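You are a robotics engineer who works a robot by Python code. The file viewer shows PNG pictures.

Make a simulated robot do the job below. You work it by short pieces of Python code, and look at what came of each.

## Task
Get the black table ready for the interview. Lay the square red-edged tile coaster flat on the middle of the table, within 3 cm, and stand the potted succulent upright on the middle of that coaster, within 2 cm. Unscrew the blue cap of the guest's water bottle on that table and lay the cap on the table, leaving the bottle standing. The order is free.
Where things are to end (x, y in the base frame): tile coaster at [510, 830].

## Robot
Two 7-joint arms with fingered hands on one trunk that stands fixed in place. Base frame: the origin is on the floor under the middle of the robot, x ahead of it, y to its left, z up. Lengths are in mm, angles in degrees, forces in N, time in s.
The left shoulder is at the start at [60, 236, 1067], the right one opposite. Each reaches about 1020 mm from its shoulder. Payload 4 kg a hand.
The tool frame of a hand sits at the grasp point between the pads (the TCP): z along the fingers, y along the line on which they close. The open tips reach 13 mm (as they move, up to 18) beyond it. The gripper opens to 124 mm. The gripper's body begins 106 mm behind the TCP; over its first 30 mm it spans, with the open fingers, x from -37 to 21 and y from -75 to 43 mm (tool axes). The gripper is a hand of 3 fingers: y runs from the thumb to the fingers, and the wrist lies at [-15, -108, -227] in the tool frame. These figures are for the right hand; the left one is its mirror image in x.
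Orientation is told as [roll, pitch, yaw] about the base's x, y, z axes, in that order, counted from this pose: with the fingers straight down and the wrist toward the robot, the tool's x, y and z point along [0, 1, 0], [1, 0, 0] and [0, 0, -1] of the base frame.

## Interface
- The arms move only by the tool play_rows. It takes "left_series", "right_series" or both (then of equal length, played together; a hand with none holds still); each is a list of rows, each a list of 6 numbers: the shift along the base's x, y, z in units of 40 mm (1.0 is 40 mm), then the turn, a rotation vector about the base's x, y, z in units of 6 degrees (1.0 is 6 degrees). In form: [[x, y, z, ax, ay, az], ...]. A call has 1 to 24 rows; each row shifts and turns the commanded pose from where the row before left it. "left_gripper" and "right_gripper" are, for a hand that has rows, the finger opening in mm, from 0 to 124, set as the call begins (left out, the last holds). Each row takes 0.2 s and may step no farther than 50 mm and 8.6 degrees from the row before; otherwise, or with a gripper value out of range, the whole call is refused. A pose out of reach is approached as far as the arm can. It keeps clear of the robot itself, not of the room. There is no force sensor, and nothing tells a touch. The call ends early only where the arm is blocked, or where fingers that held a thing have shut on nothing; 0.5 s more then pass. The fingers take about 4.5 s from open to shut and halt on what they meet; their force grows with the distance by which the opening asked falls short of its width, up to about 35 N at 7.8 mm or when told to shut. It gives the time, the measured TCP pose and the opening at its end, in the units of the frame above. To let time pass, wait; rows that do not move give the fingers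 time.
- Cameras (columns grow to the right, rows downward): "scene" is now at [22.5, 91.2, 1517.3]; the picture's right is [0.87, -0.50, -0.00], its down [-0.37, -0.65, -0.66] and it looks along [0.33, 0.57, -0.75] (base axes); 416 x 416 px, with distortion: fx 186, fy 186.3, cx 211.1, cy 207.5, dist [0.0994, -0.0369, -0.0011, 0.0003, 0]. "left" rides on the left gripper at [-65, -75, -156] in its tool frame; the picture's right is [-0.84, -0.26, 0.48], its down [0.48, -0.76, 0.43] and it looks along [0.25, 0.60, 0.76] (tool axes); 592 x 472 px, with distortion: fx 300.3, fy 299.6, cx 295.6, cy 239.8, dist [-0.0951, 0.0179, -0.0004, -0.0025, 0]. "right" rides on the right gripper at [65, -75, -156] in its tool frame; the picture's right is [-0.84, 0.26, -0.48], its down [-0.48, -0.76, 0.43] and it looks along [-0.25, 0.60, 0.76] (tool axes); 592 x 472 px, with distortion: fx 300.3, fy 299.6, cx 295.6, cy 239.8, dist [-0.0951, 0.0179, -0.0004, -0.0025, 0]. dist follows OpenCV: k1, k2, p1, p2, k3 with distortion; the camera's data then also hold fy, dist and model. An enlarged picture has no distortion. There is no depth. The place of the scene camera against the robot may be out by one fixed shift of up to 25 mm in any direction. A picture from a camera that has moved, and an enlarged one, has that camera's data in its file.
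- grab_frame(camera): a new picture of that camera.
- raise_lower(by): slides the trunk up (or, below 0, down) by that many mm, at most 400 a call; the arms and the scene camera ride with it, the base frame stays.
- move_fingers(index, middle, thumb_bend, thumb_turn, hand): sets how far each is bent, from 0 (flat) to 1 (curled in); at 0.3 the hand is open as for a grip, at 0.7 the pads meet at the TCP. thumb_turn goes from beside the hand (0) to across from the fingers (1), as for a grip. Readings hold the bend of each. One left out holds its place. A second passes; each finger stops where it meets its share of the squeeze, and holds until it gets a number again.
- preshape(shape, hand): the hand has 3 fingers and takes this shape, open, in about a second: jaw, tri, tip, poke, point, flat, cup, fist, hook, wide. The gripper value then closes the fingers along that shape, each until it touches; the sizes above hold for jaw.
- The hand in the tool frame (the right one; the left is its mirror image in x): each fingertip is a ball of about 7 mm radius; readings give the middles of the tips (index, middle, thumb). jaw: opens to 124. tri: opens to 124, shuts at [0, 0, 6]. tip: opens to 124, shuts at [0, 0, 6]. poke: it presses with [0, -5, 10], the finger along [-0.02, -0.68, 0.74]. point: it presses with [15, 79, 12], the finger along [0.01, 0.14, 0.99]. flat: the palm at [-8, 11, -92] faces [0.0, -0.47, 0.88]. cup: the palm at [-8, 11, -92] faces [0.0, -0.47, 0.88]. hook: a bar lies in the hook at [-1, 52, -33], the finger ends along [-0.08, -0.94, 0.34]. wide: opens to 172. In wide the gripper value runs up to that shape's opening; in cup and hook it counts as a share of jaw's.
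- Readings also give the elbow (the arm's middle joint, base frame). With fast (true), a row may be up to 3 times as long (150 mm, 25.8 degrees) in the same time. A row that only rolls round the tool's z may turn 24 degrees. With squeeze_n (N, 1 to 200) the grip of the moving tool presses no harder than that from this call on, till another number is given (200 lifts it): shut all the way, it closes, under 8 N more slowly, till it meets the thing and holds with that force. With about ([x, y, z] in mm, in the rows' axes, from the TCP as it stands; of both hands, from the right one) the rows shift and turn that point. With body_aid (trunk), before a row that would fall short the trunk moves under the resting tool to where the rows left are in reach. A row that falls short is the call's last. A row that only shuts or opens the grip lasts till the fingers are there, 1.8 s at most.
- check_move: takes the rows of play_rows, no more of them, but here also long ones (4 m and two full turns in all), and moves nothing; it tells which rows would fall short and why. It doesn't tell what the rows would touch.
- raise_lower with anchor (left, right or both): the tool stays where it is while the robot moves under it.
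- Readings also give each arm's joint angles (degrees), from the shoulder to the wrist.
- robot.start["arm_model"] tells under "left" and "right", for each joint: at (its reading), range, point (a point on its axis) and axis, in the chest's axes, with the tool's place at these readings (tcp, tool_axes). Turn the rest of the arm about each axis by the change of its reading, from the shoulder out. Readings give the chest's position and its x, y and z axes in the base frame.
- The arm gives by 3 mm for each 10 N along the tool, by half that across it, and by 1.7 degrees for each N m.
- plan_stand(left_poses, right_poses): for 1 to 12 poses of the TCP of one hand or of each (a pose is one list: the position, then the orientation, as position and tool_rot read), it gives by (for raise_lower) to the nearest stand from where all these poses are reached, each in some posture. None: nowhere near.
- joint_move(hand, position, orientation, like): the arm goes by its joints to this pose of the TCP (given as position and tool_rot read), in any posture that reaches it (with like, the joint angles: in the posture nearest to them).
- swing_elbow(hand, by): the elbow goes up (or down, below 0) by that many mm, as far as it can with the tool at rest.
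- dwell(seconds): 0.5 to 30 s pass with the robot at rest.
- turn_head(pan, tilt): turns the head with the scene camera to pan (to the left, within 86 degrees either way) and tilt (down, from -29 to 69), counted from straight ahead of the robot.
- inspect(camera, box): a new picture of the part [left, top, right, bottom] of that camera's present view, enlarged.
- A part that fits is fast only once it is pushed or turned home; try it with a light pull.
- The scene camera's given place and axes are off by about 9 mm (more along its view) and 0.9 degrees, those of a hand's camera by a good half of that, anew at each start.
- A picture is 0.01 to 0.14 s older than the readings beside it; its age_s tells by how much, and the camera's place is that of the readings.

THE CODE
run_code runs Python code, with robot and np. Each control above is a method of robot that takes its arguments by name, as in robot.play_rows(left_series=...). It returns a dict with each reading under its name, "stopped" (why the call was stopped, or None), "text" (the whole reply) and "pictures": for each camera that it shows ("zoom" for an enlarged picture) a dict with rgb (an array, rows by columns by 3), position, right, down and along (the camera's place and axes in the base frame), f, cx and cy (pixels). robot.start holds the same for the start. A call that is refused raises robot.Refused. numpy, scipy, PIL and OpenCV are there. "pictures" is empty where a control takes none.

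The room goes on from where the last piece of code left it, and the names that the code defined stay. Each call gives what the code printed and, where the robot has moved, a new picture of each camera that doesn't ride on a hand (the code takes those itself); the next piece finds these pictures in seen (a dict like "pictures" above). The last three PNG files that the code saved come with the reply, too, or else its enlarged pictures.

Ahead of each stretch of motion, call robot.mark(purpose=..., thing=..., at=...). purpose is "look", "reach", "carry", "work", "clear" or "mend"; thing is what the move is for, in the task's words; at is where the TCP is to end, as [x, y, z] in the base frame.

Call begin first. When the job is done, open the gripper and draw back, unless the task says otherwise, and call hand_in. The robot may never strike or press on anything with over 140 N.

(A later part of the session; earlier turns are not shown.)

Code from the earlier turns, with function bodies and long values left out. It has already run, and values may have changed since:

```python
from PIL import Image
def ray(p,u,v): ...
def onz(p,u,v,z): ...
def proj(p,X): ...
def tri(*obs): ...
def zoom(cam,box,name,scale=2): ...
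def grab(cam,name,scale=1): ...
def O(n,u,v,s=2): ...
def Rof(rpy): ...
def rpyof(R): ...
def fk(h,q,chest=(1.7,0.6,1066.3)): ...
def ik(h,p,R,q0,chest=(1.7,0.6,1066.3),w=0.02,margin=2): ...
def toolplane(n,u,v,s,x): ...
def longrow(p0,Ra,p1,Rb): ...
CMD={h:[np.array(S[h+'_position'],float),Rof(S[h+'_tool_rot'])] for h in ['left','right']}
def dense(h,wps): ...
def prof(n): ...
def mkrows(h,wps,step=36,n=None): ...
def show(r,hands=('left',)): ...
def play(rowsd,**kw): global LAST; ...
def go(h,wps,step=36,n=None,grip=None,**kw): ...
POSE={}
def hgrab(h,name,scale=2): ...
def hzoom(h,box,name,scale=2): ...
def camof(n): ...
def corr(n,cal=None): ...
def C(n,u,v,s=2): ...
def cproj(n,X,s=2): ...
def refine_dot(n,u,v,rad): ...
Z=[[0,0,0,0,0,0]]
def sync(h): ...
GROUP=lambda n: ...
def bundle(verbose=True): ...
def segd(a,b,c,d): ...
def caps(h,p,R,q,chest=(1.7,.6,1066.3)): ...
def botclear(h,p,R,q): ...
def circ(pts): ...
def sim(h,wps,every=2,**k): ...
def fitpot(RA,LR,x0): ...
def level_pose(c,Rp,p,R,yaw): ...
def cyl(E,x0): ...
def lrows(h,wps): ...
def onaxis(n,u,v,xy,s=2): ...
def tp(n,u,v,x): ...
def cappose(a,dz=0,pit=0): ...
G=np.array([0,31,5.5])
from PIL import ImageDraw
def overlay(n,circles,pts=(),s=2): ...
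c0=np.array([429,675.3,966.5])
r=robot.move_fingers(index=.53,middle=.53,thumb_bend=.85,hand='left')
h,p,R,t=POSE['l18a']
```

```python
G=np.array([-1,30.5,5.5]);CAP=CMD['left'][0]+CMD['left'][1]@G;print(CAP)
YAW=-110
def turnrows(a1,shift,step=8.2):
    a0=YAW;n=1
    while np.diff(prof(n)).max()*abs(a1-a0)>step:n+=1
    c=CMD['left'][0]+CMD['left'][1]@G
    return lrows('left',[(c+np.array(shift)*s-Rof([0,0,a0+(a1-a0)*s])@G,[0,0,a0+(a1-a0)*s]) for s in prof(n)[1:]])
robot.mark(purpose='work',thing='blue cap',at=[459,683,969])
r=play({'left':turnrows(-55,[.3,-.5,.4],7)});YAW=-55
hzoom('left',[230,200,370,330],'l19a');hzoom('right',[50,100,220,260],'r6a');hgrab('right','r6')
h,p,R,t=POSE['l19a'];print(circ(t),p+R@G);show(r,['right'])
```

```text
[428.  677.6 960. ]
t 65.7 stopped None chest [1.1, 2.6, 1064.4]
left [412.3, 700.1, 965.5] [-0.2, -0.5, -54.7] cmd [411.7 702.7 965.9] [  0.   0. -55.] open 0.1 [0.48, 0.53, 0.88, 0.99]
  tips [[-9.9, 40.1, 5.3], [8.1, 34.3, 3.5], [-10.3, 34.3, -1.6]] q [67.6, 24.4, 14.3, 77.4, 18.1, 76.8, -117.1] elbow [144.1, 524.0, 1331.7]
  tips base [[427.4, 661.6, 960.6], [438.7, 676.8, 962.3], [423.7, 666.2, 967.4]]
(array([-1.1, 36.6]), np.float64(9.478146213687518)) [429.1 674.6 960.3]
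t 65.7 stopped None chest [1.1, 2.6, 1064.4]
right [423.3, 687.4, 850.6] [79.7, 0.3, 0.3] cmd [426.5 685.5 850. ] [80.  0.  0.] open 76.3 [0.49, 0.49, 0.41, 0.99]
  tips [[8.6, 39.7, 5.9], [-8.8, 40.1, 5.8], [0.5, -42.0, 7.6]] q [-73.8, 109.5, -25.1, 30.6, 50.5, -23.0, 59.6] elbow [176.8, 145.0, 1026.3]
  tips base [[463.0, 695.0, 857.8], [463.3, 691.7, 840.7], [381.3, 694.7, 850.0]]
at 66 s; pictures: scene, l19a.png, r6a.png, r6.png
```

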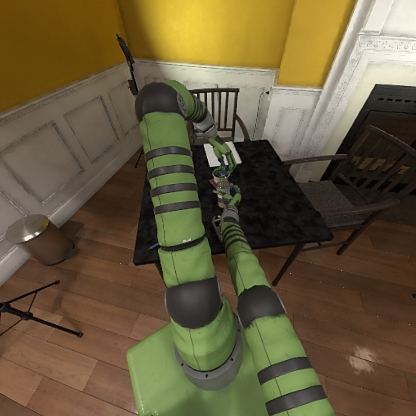

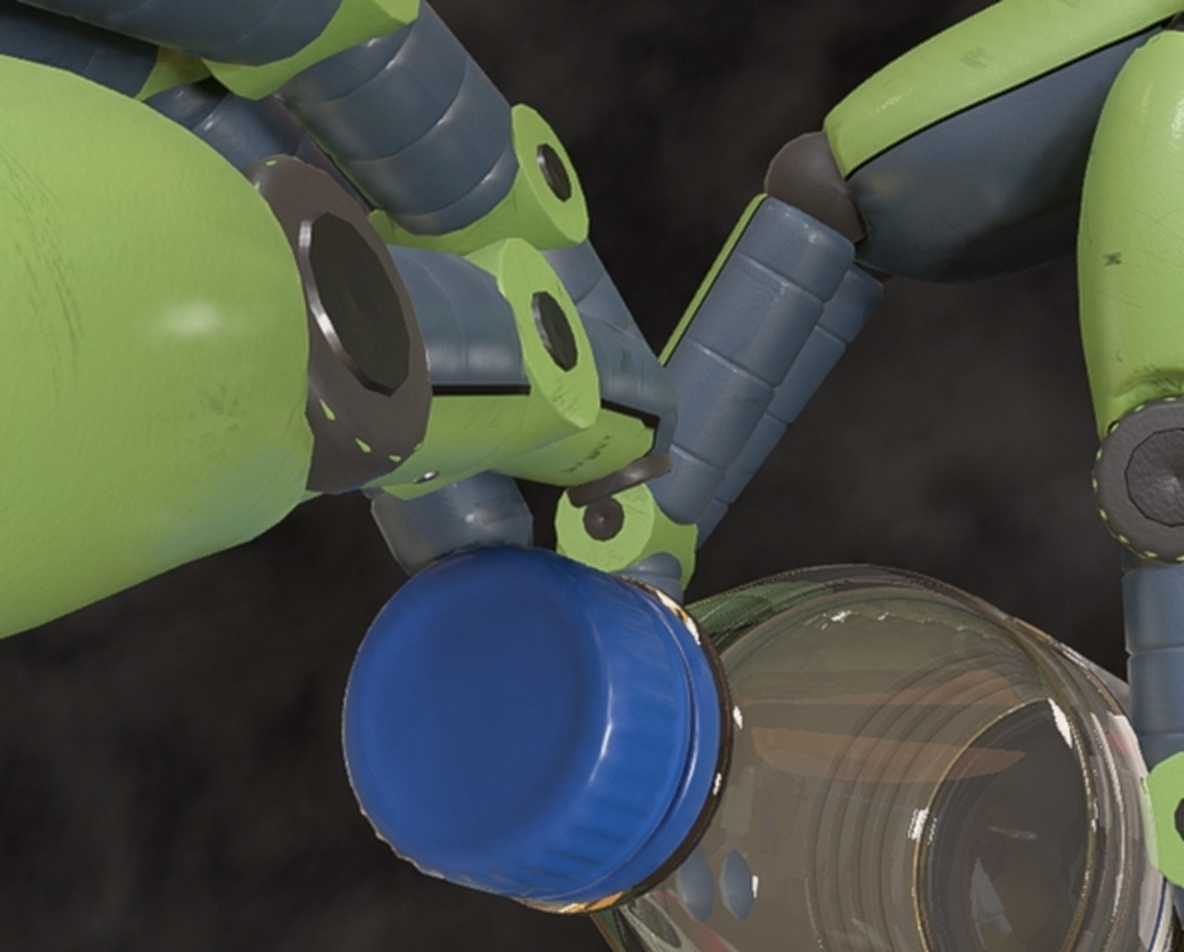

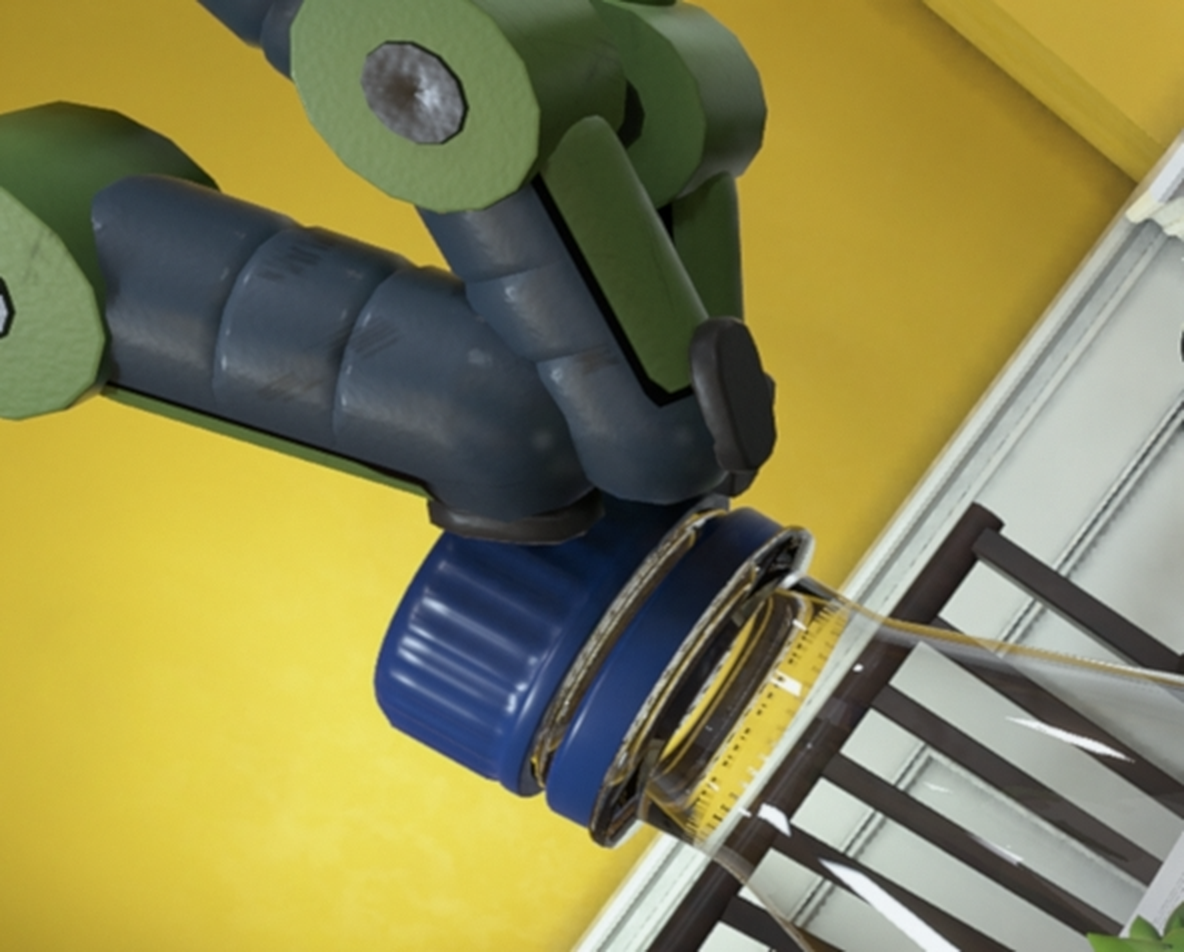

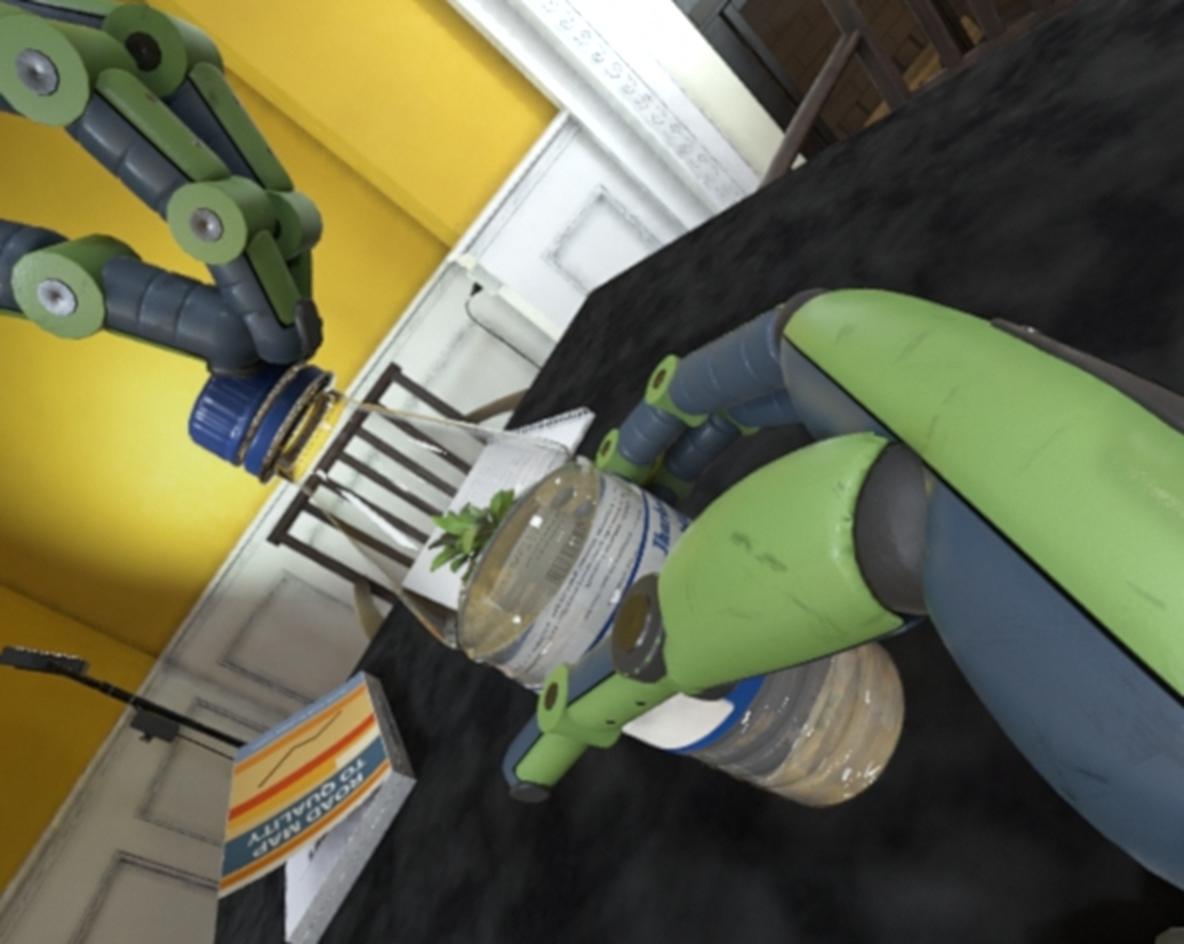

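```python
hzoom('left',[200,180,460,420],'l19b');zoom('scene',[195,150,265,225],'s19',3);hzoom('right',[200,200,480,430],'r6b')
X,e=tri(C('l19a',465,695),C('r6a',455,580));print(X,e,R.T@(X-p))
```

```text
[428.8 694.9 969.5] [np.float64(1.1847000269315002), np.float64(1.1847000269314913)] [10.5 13.8 -3.9]
at 66 s; pictures: l19b.png, s19.png, r6b.png
```

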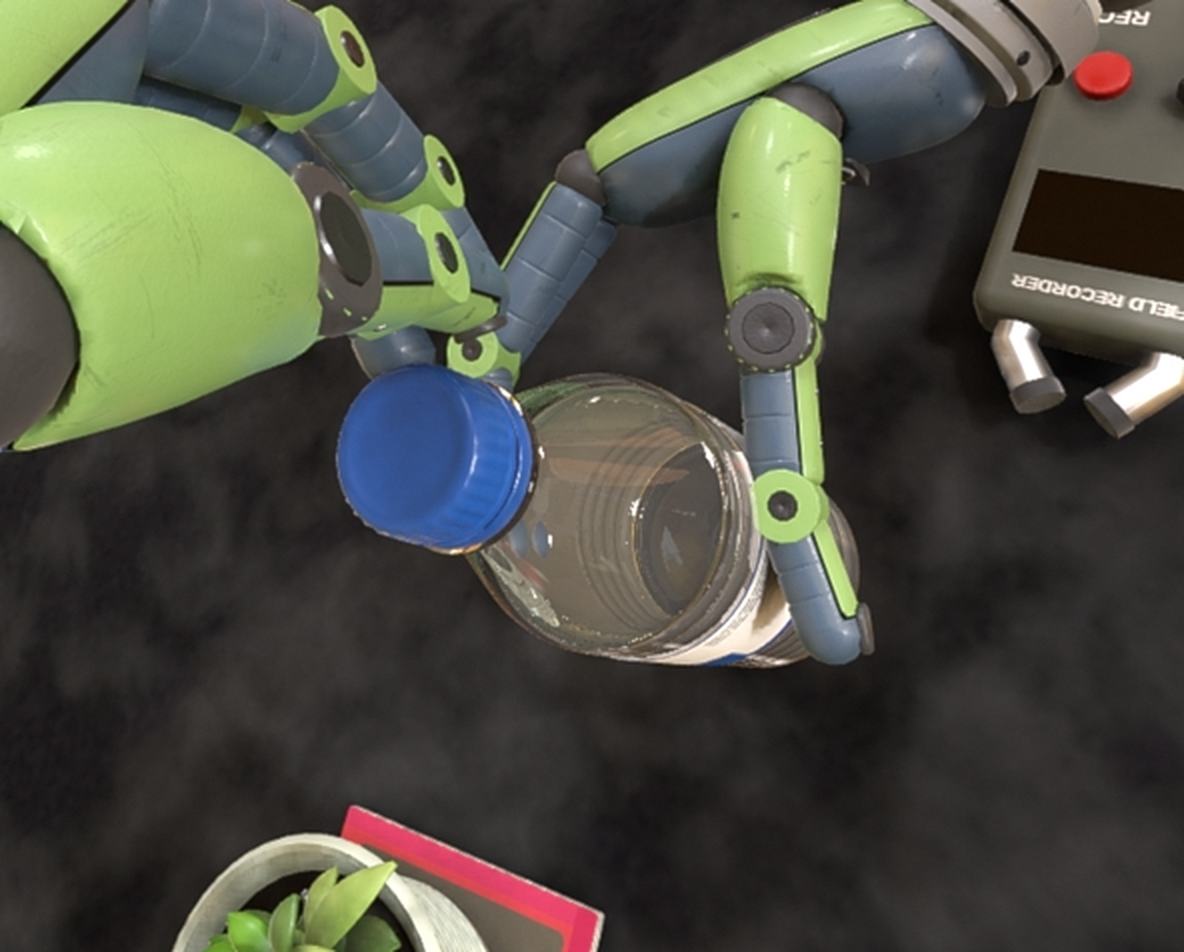

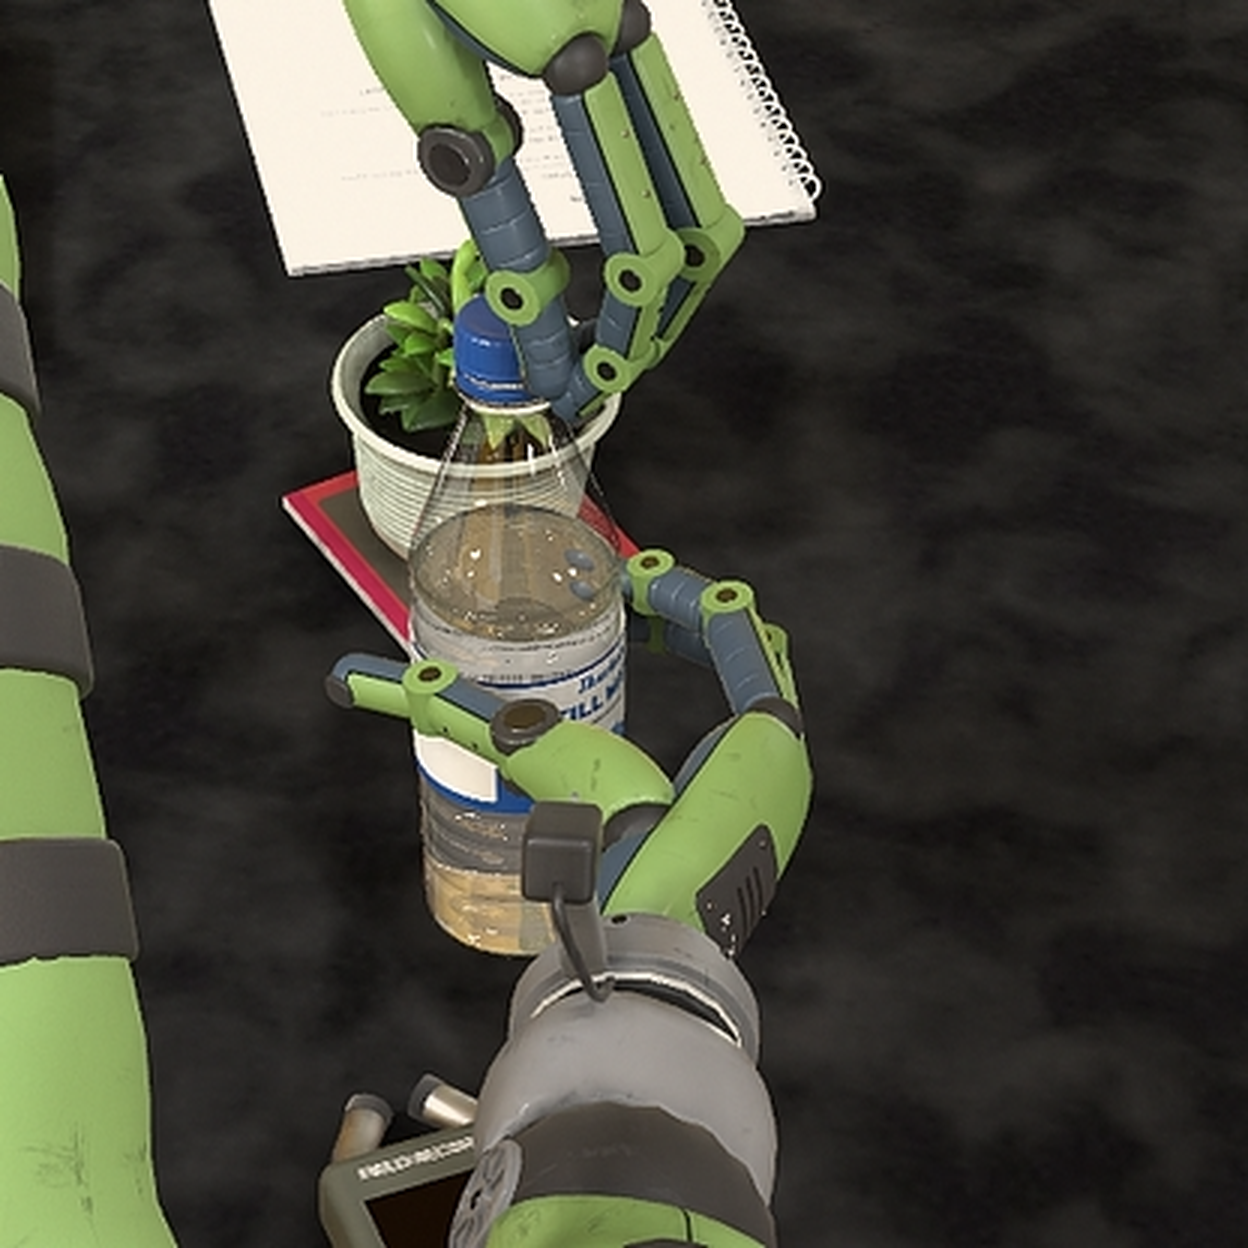

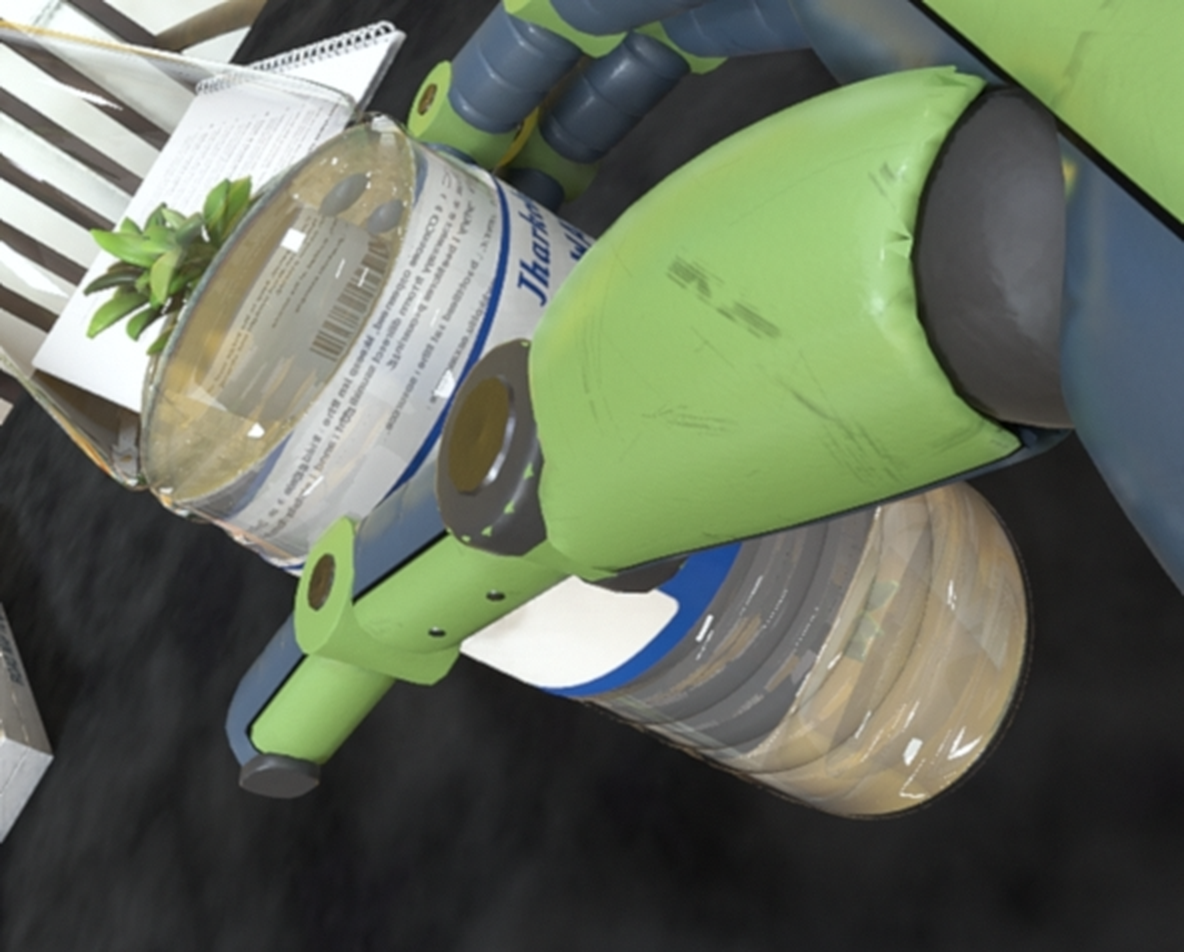

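```python
robot.mark(purpose='mend',thing='blue cap',at=[443,698,991])
G=np.array([-3.8,31,5.5]);CAP=np.array([428.5,670,960.])
r=go('left',[(CMD['left'][0]+[1,-4,20],[0,0,-58]),cappose(-110,26)],step=34)
r=robot.move_fingers(index=.36,middle=.37,thumb_bend=.73,hand='left');LAST=r
r=play({'right':Z},right_gripper=88)
hzoom('left',[200,180,460,420],'l20b');zoom('scene',[195,150,265,225],'s20',3);hgrab('right','r7')
```

```text
t 68.6 stopped None chest [1.4, 2.2, 1064.4]
left [444.9, 697.4, 992.1] [0.1, -0.1, -109.6] cmd [442.7 697.8 991.5] [   0.    0. -110.] open 0.1 [0.48, 0.6, 0.88, 0.99]
  tips [[-9.9, 40.1, 5.3], [7.5, 24.5, 1.8], [-10.3, 34.3, -1.6]] q [56.6, 37.1, 19.1, 53.8, -7.7, 109.2, -148.1] elbow [222.9, 541.5, 1268.4]
  tips base [[422.1, 662.9, 986.9], [443.7, 671.8, 990.4], [423.7, 668.5, 993.7]]
t 71.1 stopped None chest [1.6, 2.7, 1064.4]
right [425.1, 683.9, 850.4] [80.1, 0.1, 0.0] cmd [426.5 685.5 850. ] [80.  0.  0.] open 90.6 [0.41, 0.41, 0.41, 0.99]
  tips [[8.2, 51.1, 5.2], [-8.9, 52.1, 4.8], [-0.9, -55.1, 4.7]] q [-74.0, 109.5, -25.3, 31.6, 49.7, -24.1, 60.9] elbow [178.4, 148.2, 1027.6]
  tips base [[476.2, 690.4, 857.5], [477.2, 687.1, 840.7], [370.0, 688.4, 848.8]]
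at 71 s; pictures: scene, l20b.png, s20.png, r7.png
```

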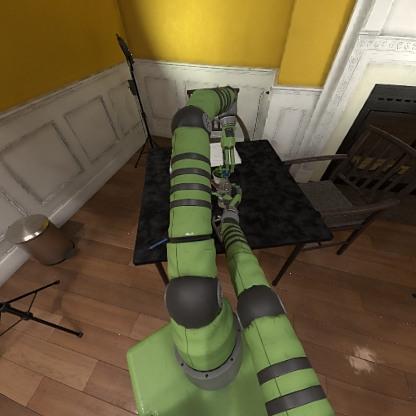

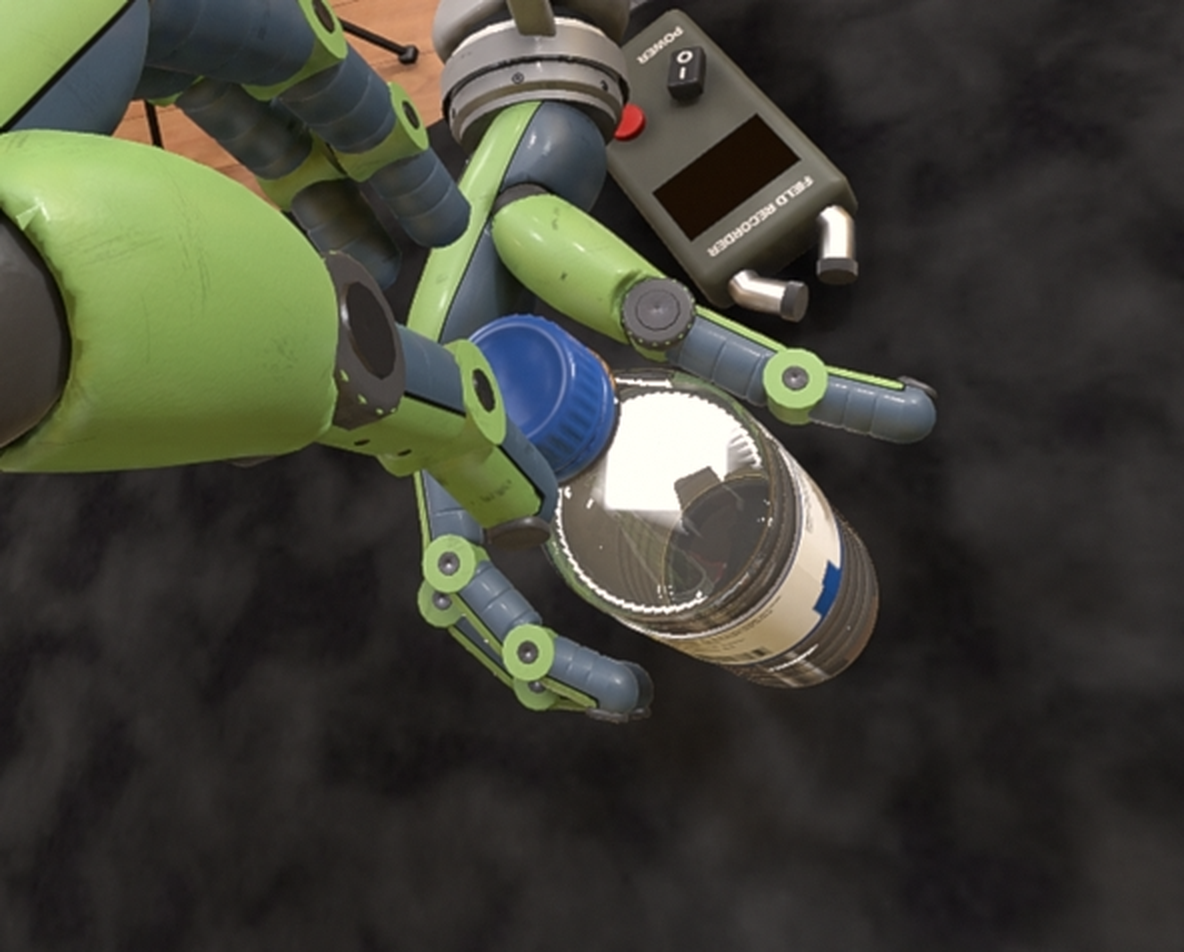

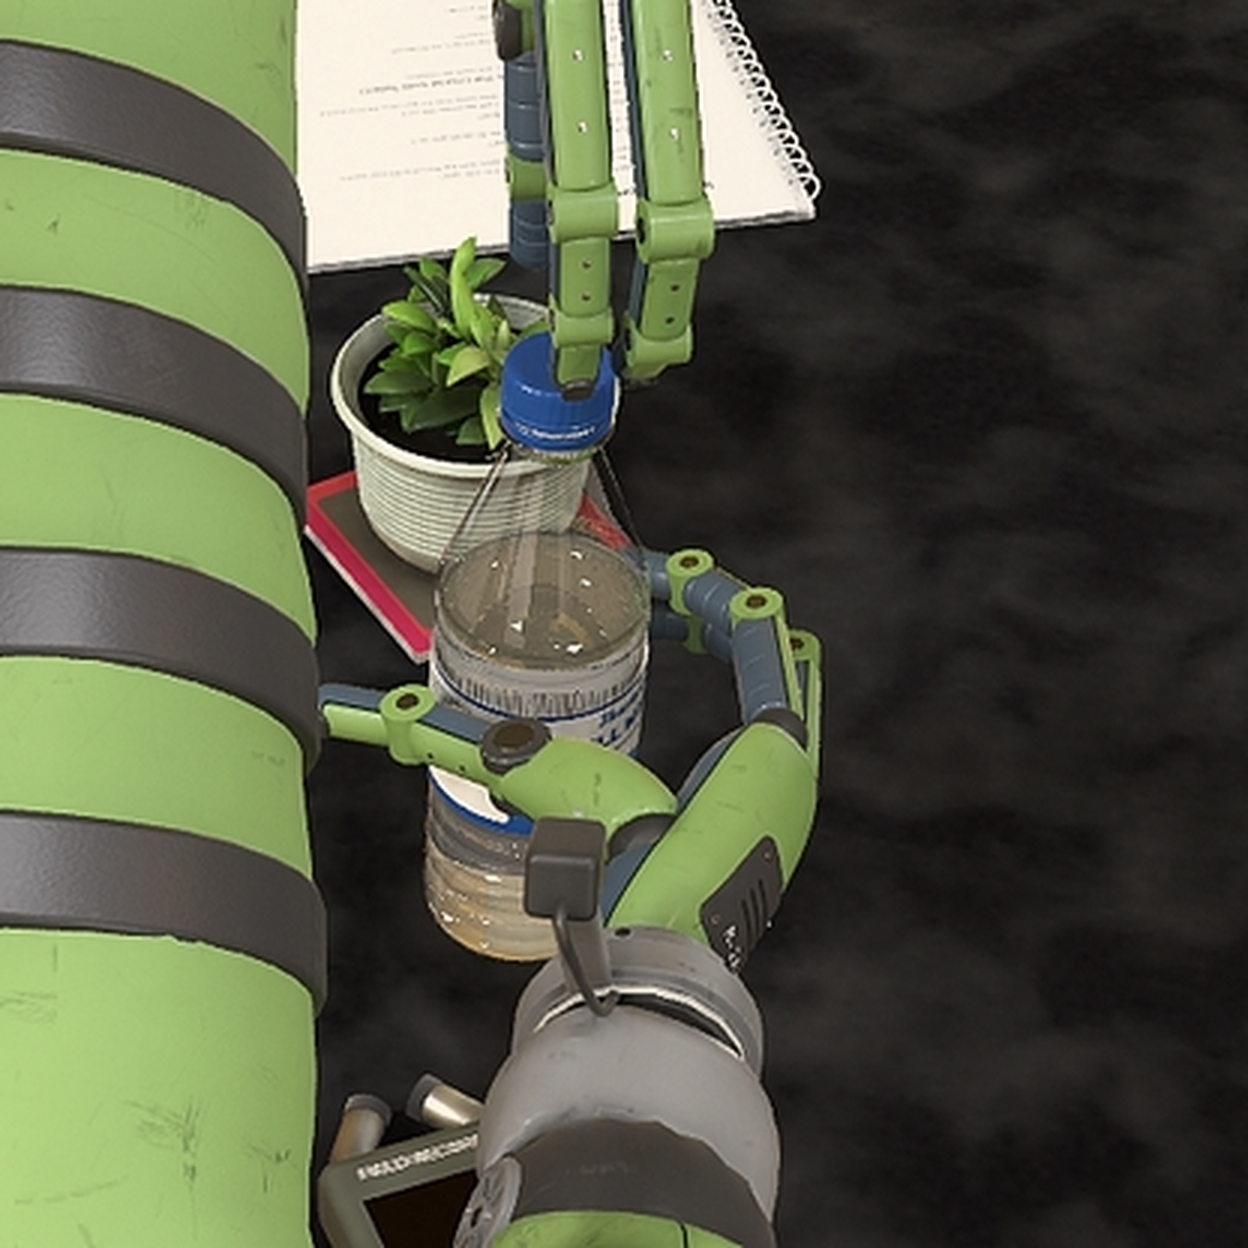

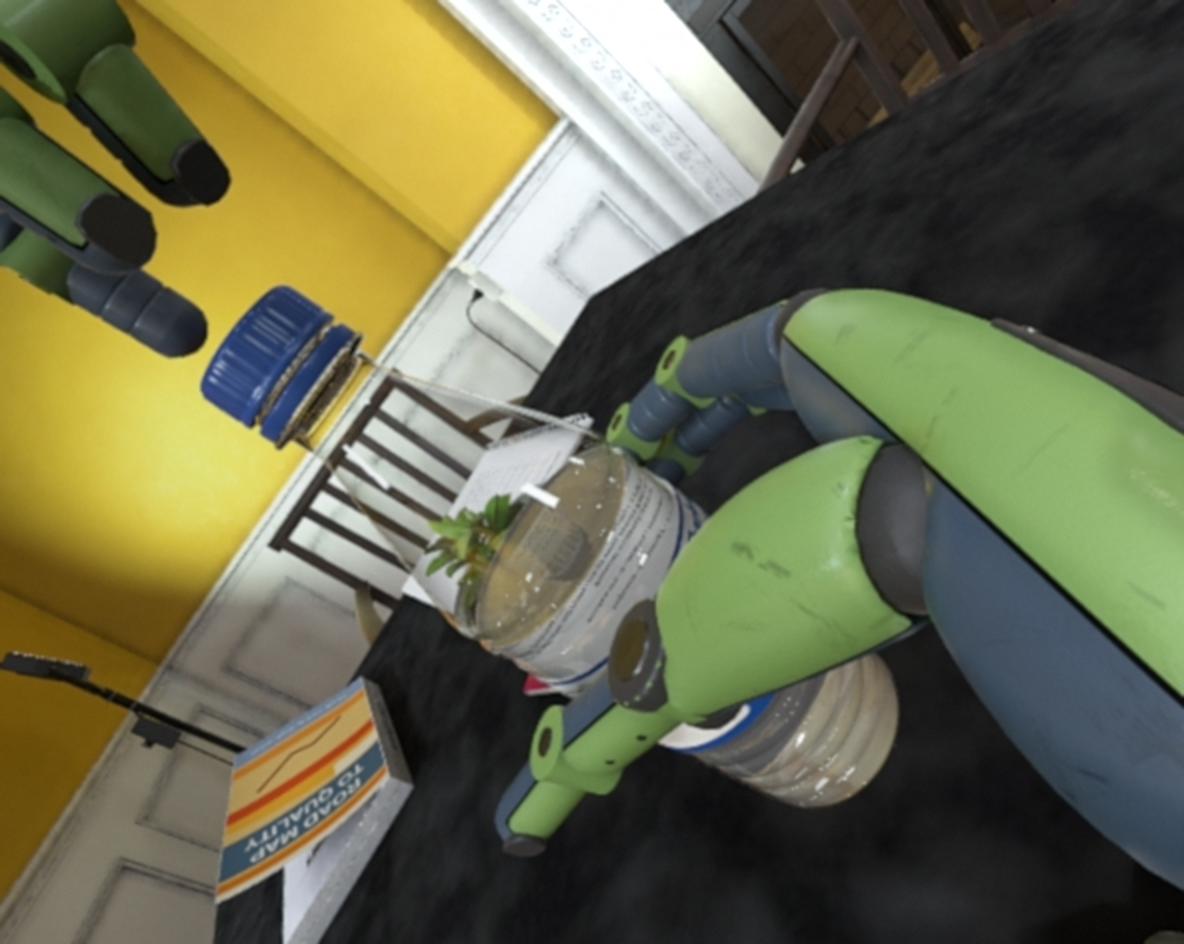

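```python
hzoom('right',[50,100,220,260],'r7a')
print(tri(C('l20b',508,388),C('r7',240,336)),onz(*C('s20',558,364,3),966.5))
c0=tri(C('l20b',508,388),C('r7',240,336))[0];c0[2]=966.5
h,p,R,t=POSE['l20b'];print(t)
for n in ['l20b','r7a']: overlay(n,[(c0-[0,0,1],14.5),(c0-[0,0,12.5],15.5)],list(p+t@R.T)+[c0])
for y in [692,696,700,704]:
    for yw in [0,4]: print(y,yw,robot.check_move(right_series=lrows('right',[([421,y,853],[80,0,yw])]))['text'].split('\n')[0][:200])
```

```text
(array([432.5, 670.5, 966.9]), [np.float64(0.2665389534512392), np.float64(0.26653895345104706)]) [430.6 671.1 966.5]
[[-8.3 58.9  4.7]
 [ 9.6 58.7  4.9]
 [-4.2  0.3  7.3]]
692 0 every row is in reach
692 4 every row is in reach
696 0 every row is in reach
696 4 every row is in reach
700 0 every row is in reach
700 4 every row is in reach
704 0 right hand would fall short: row 1 (row 1: joint 2 at its end (1 is at the shoulder); short by 5.0 mm and 0.0 degrees; the last pose is in reach with the trunk moved by -50.0 mm; with body_aid the rob
704 4 right hand would fall short: row 1 (row 1: joint 2 at its end (1 is at the shoulder); short by 4.0 mm and 1.0 degrees; the last pose is in reach with the trunk moved by -50.0 mm; with body_aid the rob
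at 71 s; pictures: scene, r7a.png, ov_l20b.png, ov_r7a.png
```

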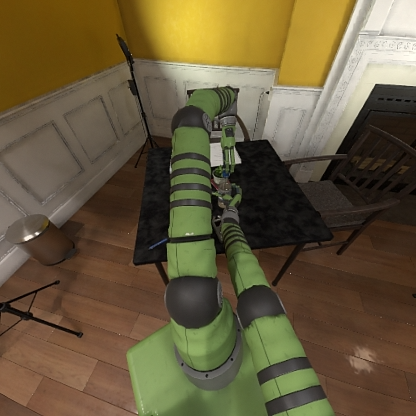

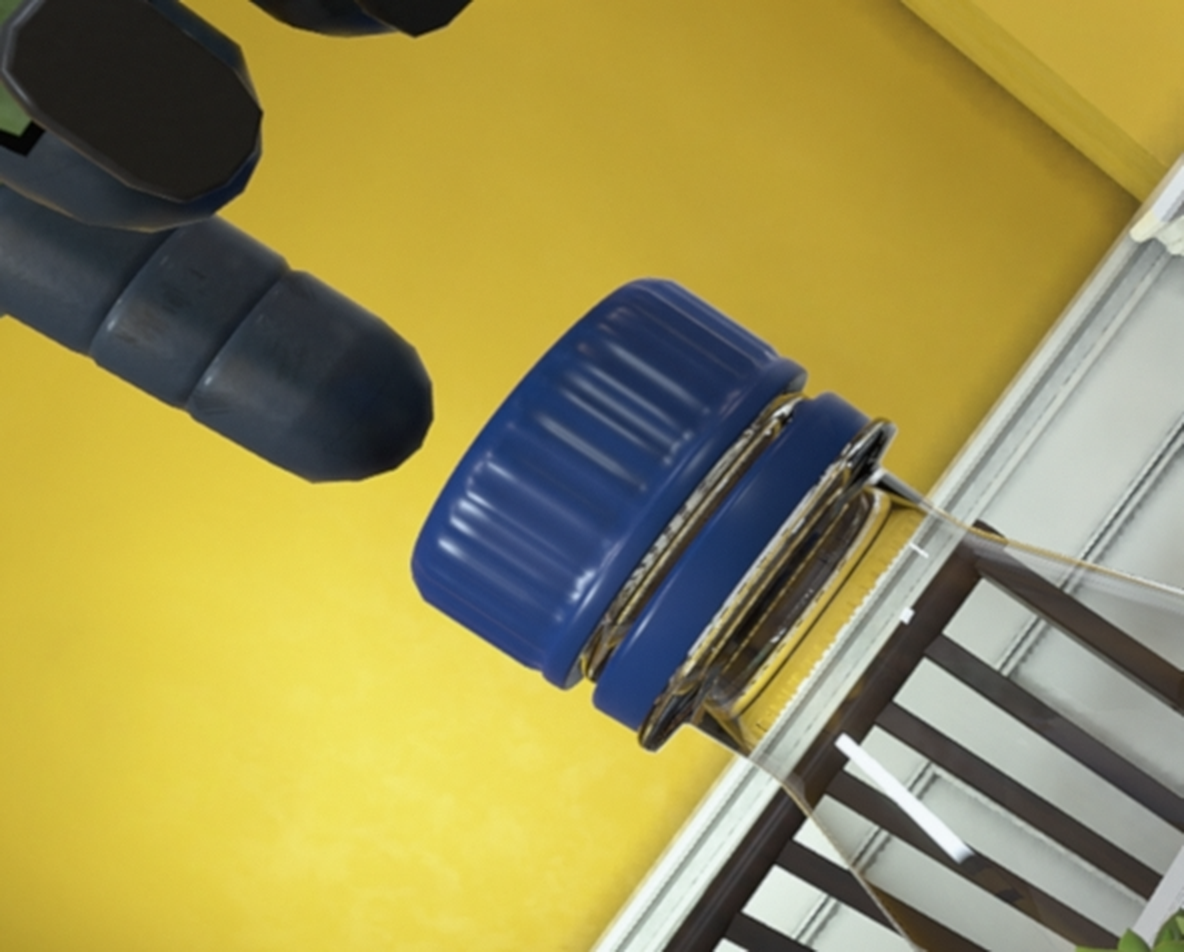

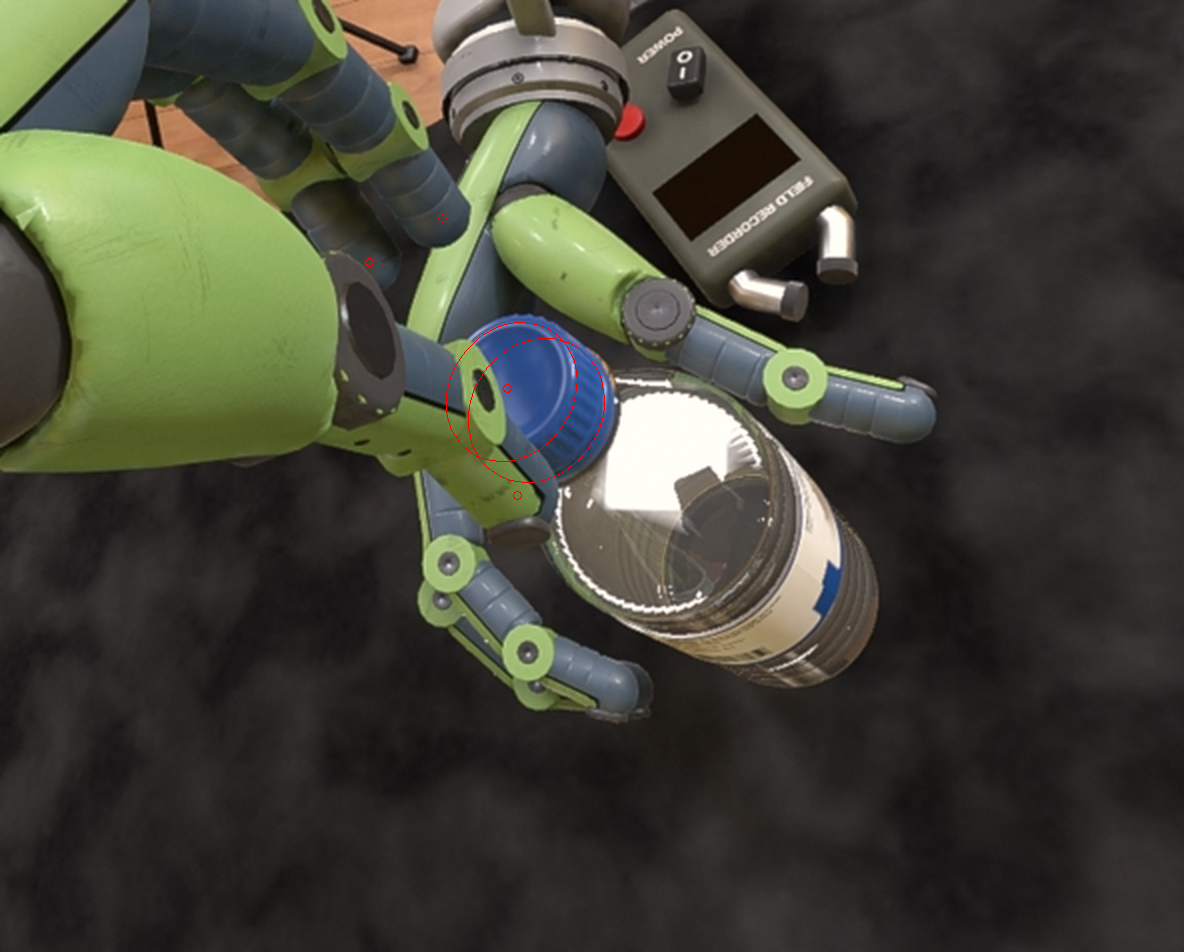

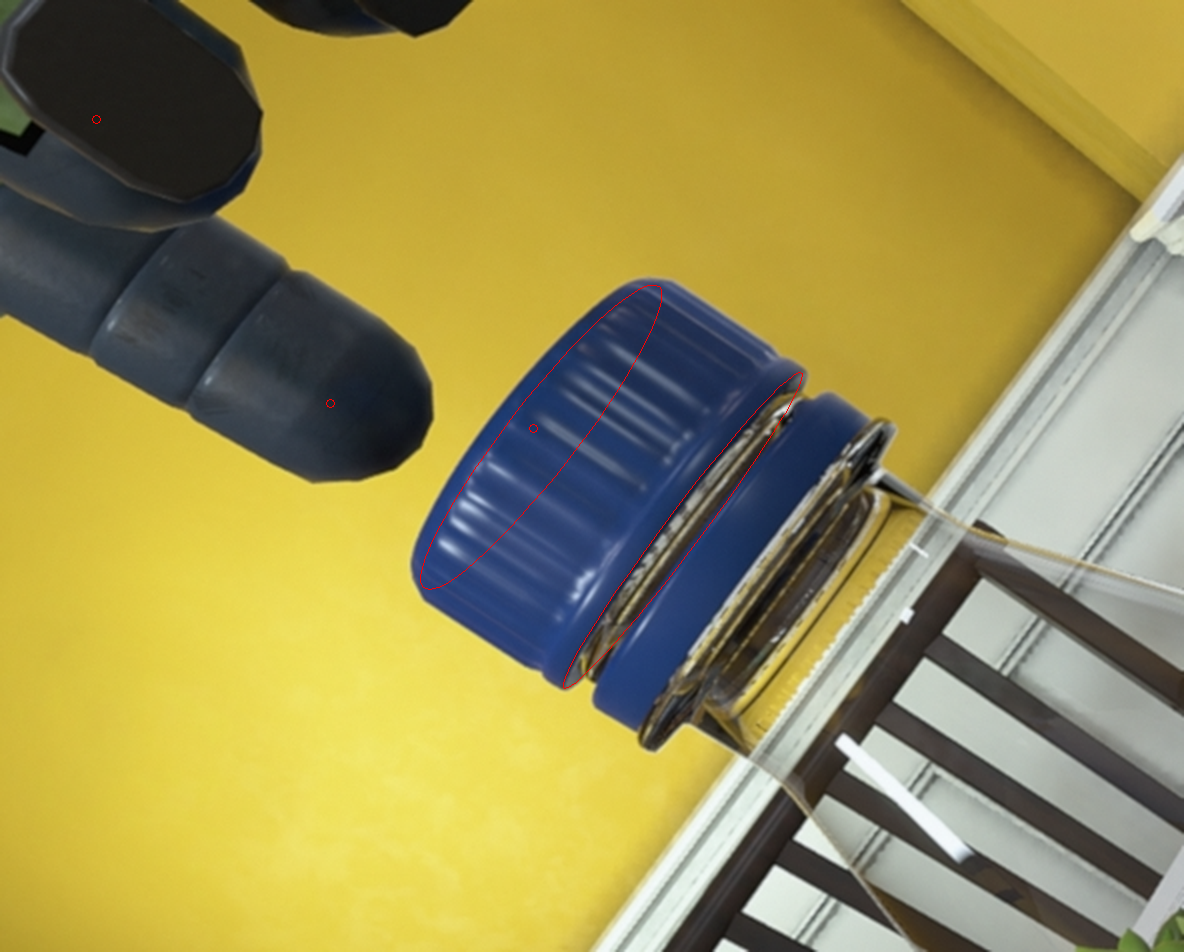

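```python
robot.mark(purpose='mend',thing='water bottle',at=[422,695,849])
r=go('right',[([422.5,696,853],[80,0,0])],n=2)
r=play({'right':Z},right_gripper=30,squeeze_n=200)
r=go('right',[([422.5,696,849],[80,0,0])],n=2)
hzoom('left',[200,180,460,420],'l21b');hzoom('right',[50,100,220,260],'r8a');hgrab('right','r8')
```

```text
t 72.2 stopped None chest [1.7, 2.7, 1064.3]
right [420.7, 694.7, 852.6] [80.1, 0.1, 0.0] cmd [422.5 696.  853. ] [80.  0.  0.] open 87.9 [0.41, 0.41, 0.43, 0.99]
  tips [[8.2, 51.1, 5.2], [-8.9, 52.1, 4.8], [-0.6, -51.6, 3.3]] q [-72.3, 112.8, -23.5, 22.8, 58.6, -21.9, 48.8] elbow [183.8, 137.5, 1006.2]
  tips base [[471.8, 701.2, 859.7], [472.8, 697.9, 842.9], [369.1, 697.8, 851.5]]
t 73.7 stopped None chest [1.5, 2.6, 1064.4]
right [420.3, 696.3, 853.1] [80.1, 0.0, -0.1] cmd [422.5 696.  853. ] [80.  0.  0.] open 61.6 [0.51, 0.5, 0.5, 1.0]
  tips [[7.4, 37.4, 3.8], [-9.2, 37.7, 5.2], [-1.0, -31.6, 9.2]] q [-72.3, 112.7, -23.4, 22.8, 58.7, -21.9, 48.7] elbow [183.8, 137.5, 1006.2]
  tips base [[457.7, 701.3, 859.7], [458.0, 699.8, 843.1], [388.7, 705.2, 850.5]]
t 74.4 stopped None chest [1.2, 2.3, 1064.5]
right [420.2, 696.5, 852.7] [80.2, -0.4, -0.1] cmd [422.5 696.  849. ] [80.  0. -0.] open 61.3 [0.51, 0.5, 0.5, 1.0]
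  tips [[7.3, 36.7, 4.1], [-9.9, 37.4, 4.2], [-0.4, -31.7, 9.0]] q [-72.0, 113.3, -23.3, 21.6, 59.2, -22.0, 47.5] elbow [183.7, 139.8, 996.3]
  tips base [[456.9, 701.7, 859.5], [457.7, 698.9, 842.5], [388.5, 705.4, 850.6]]
at 74 s; pictures: scene, l21b.png, r8a.png, r8.png
```

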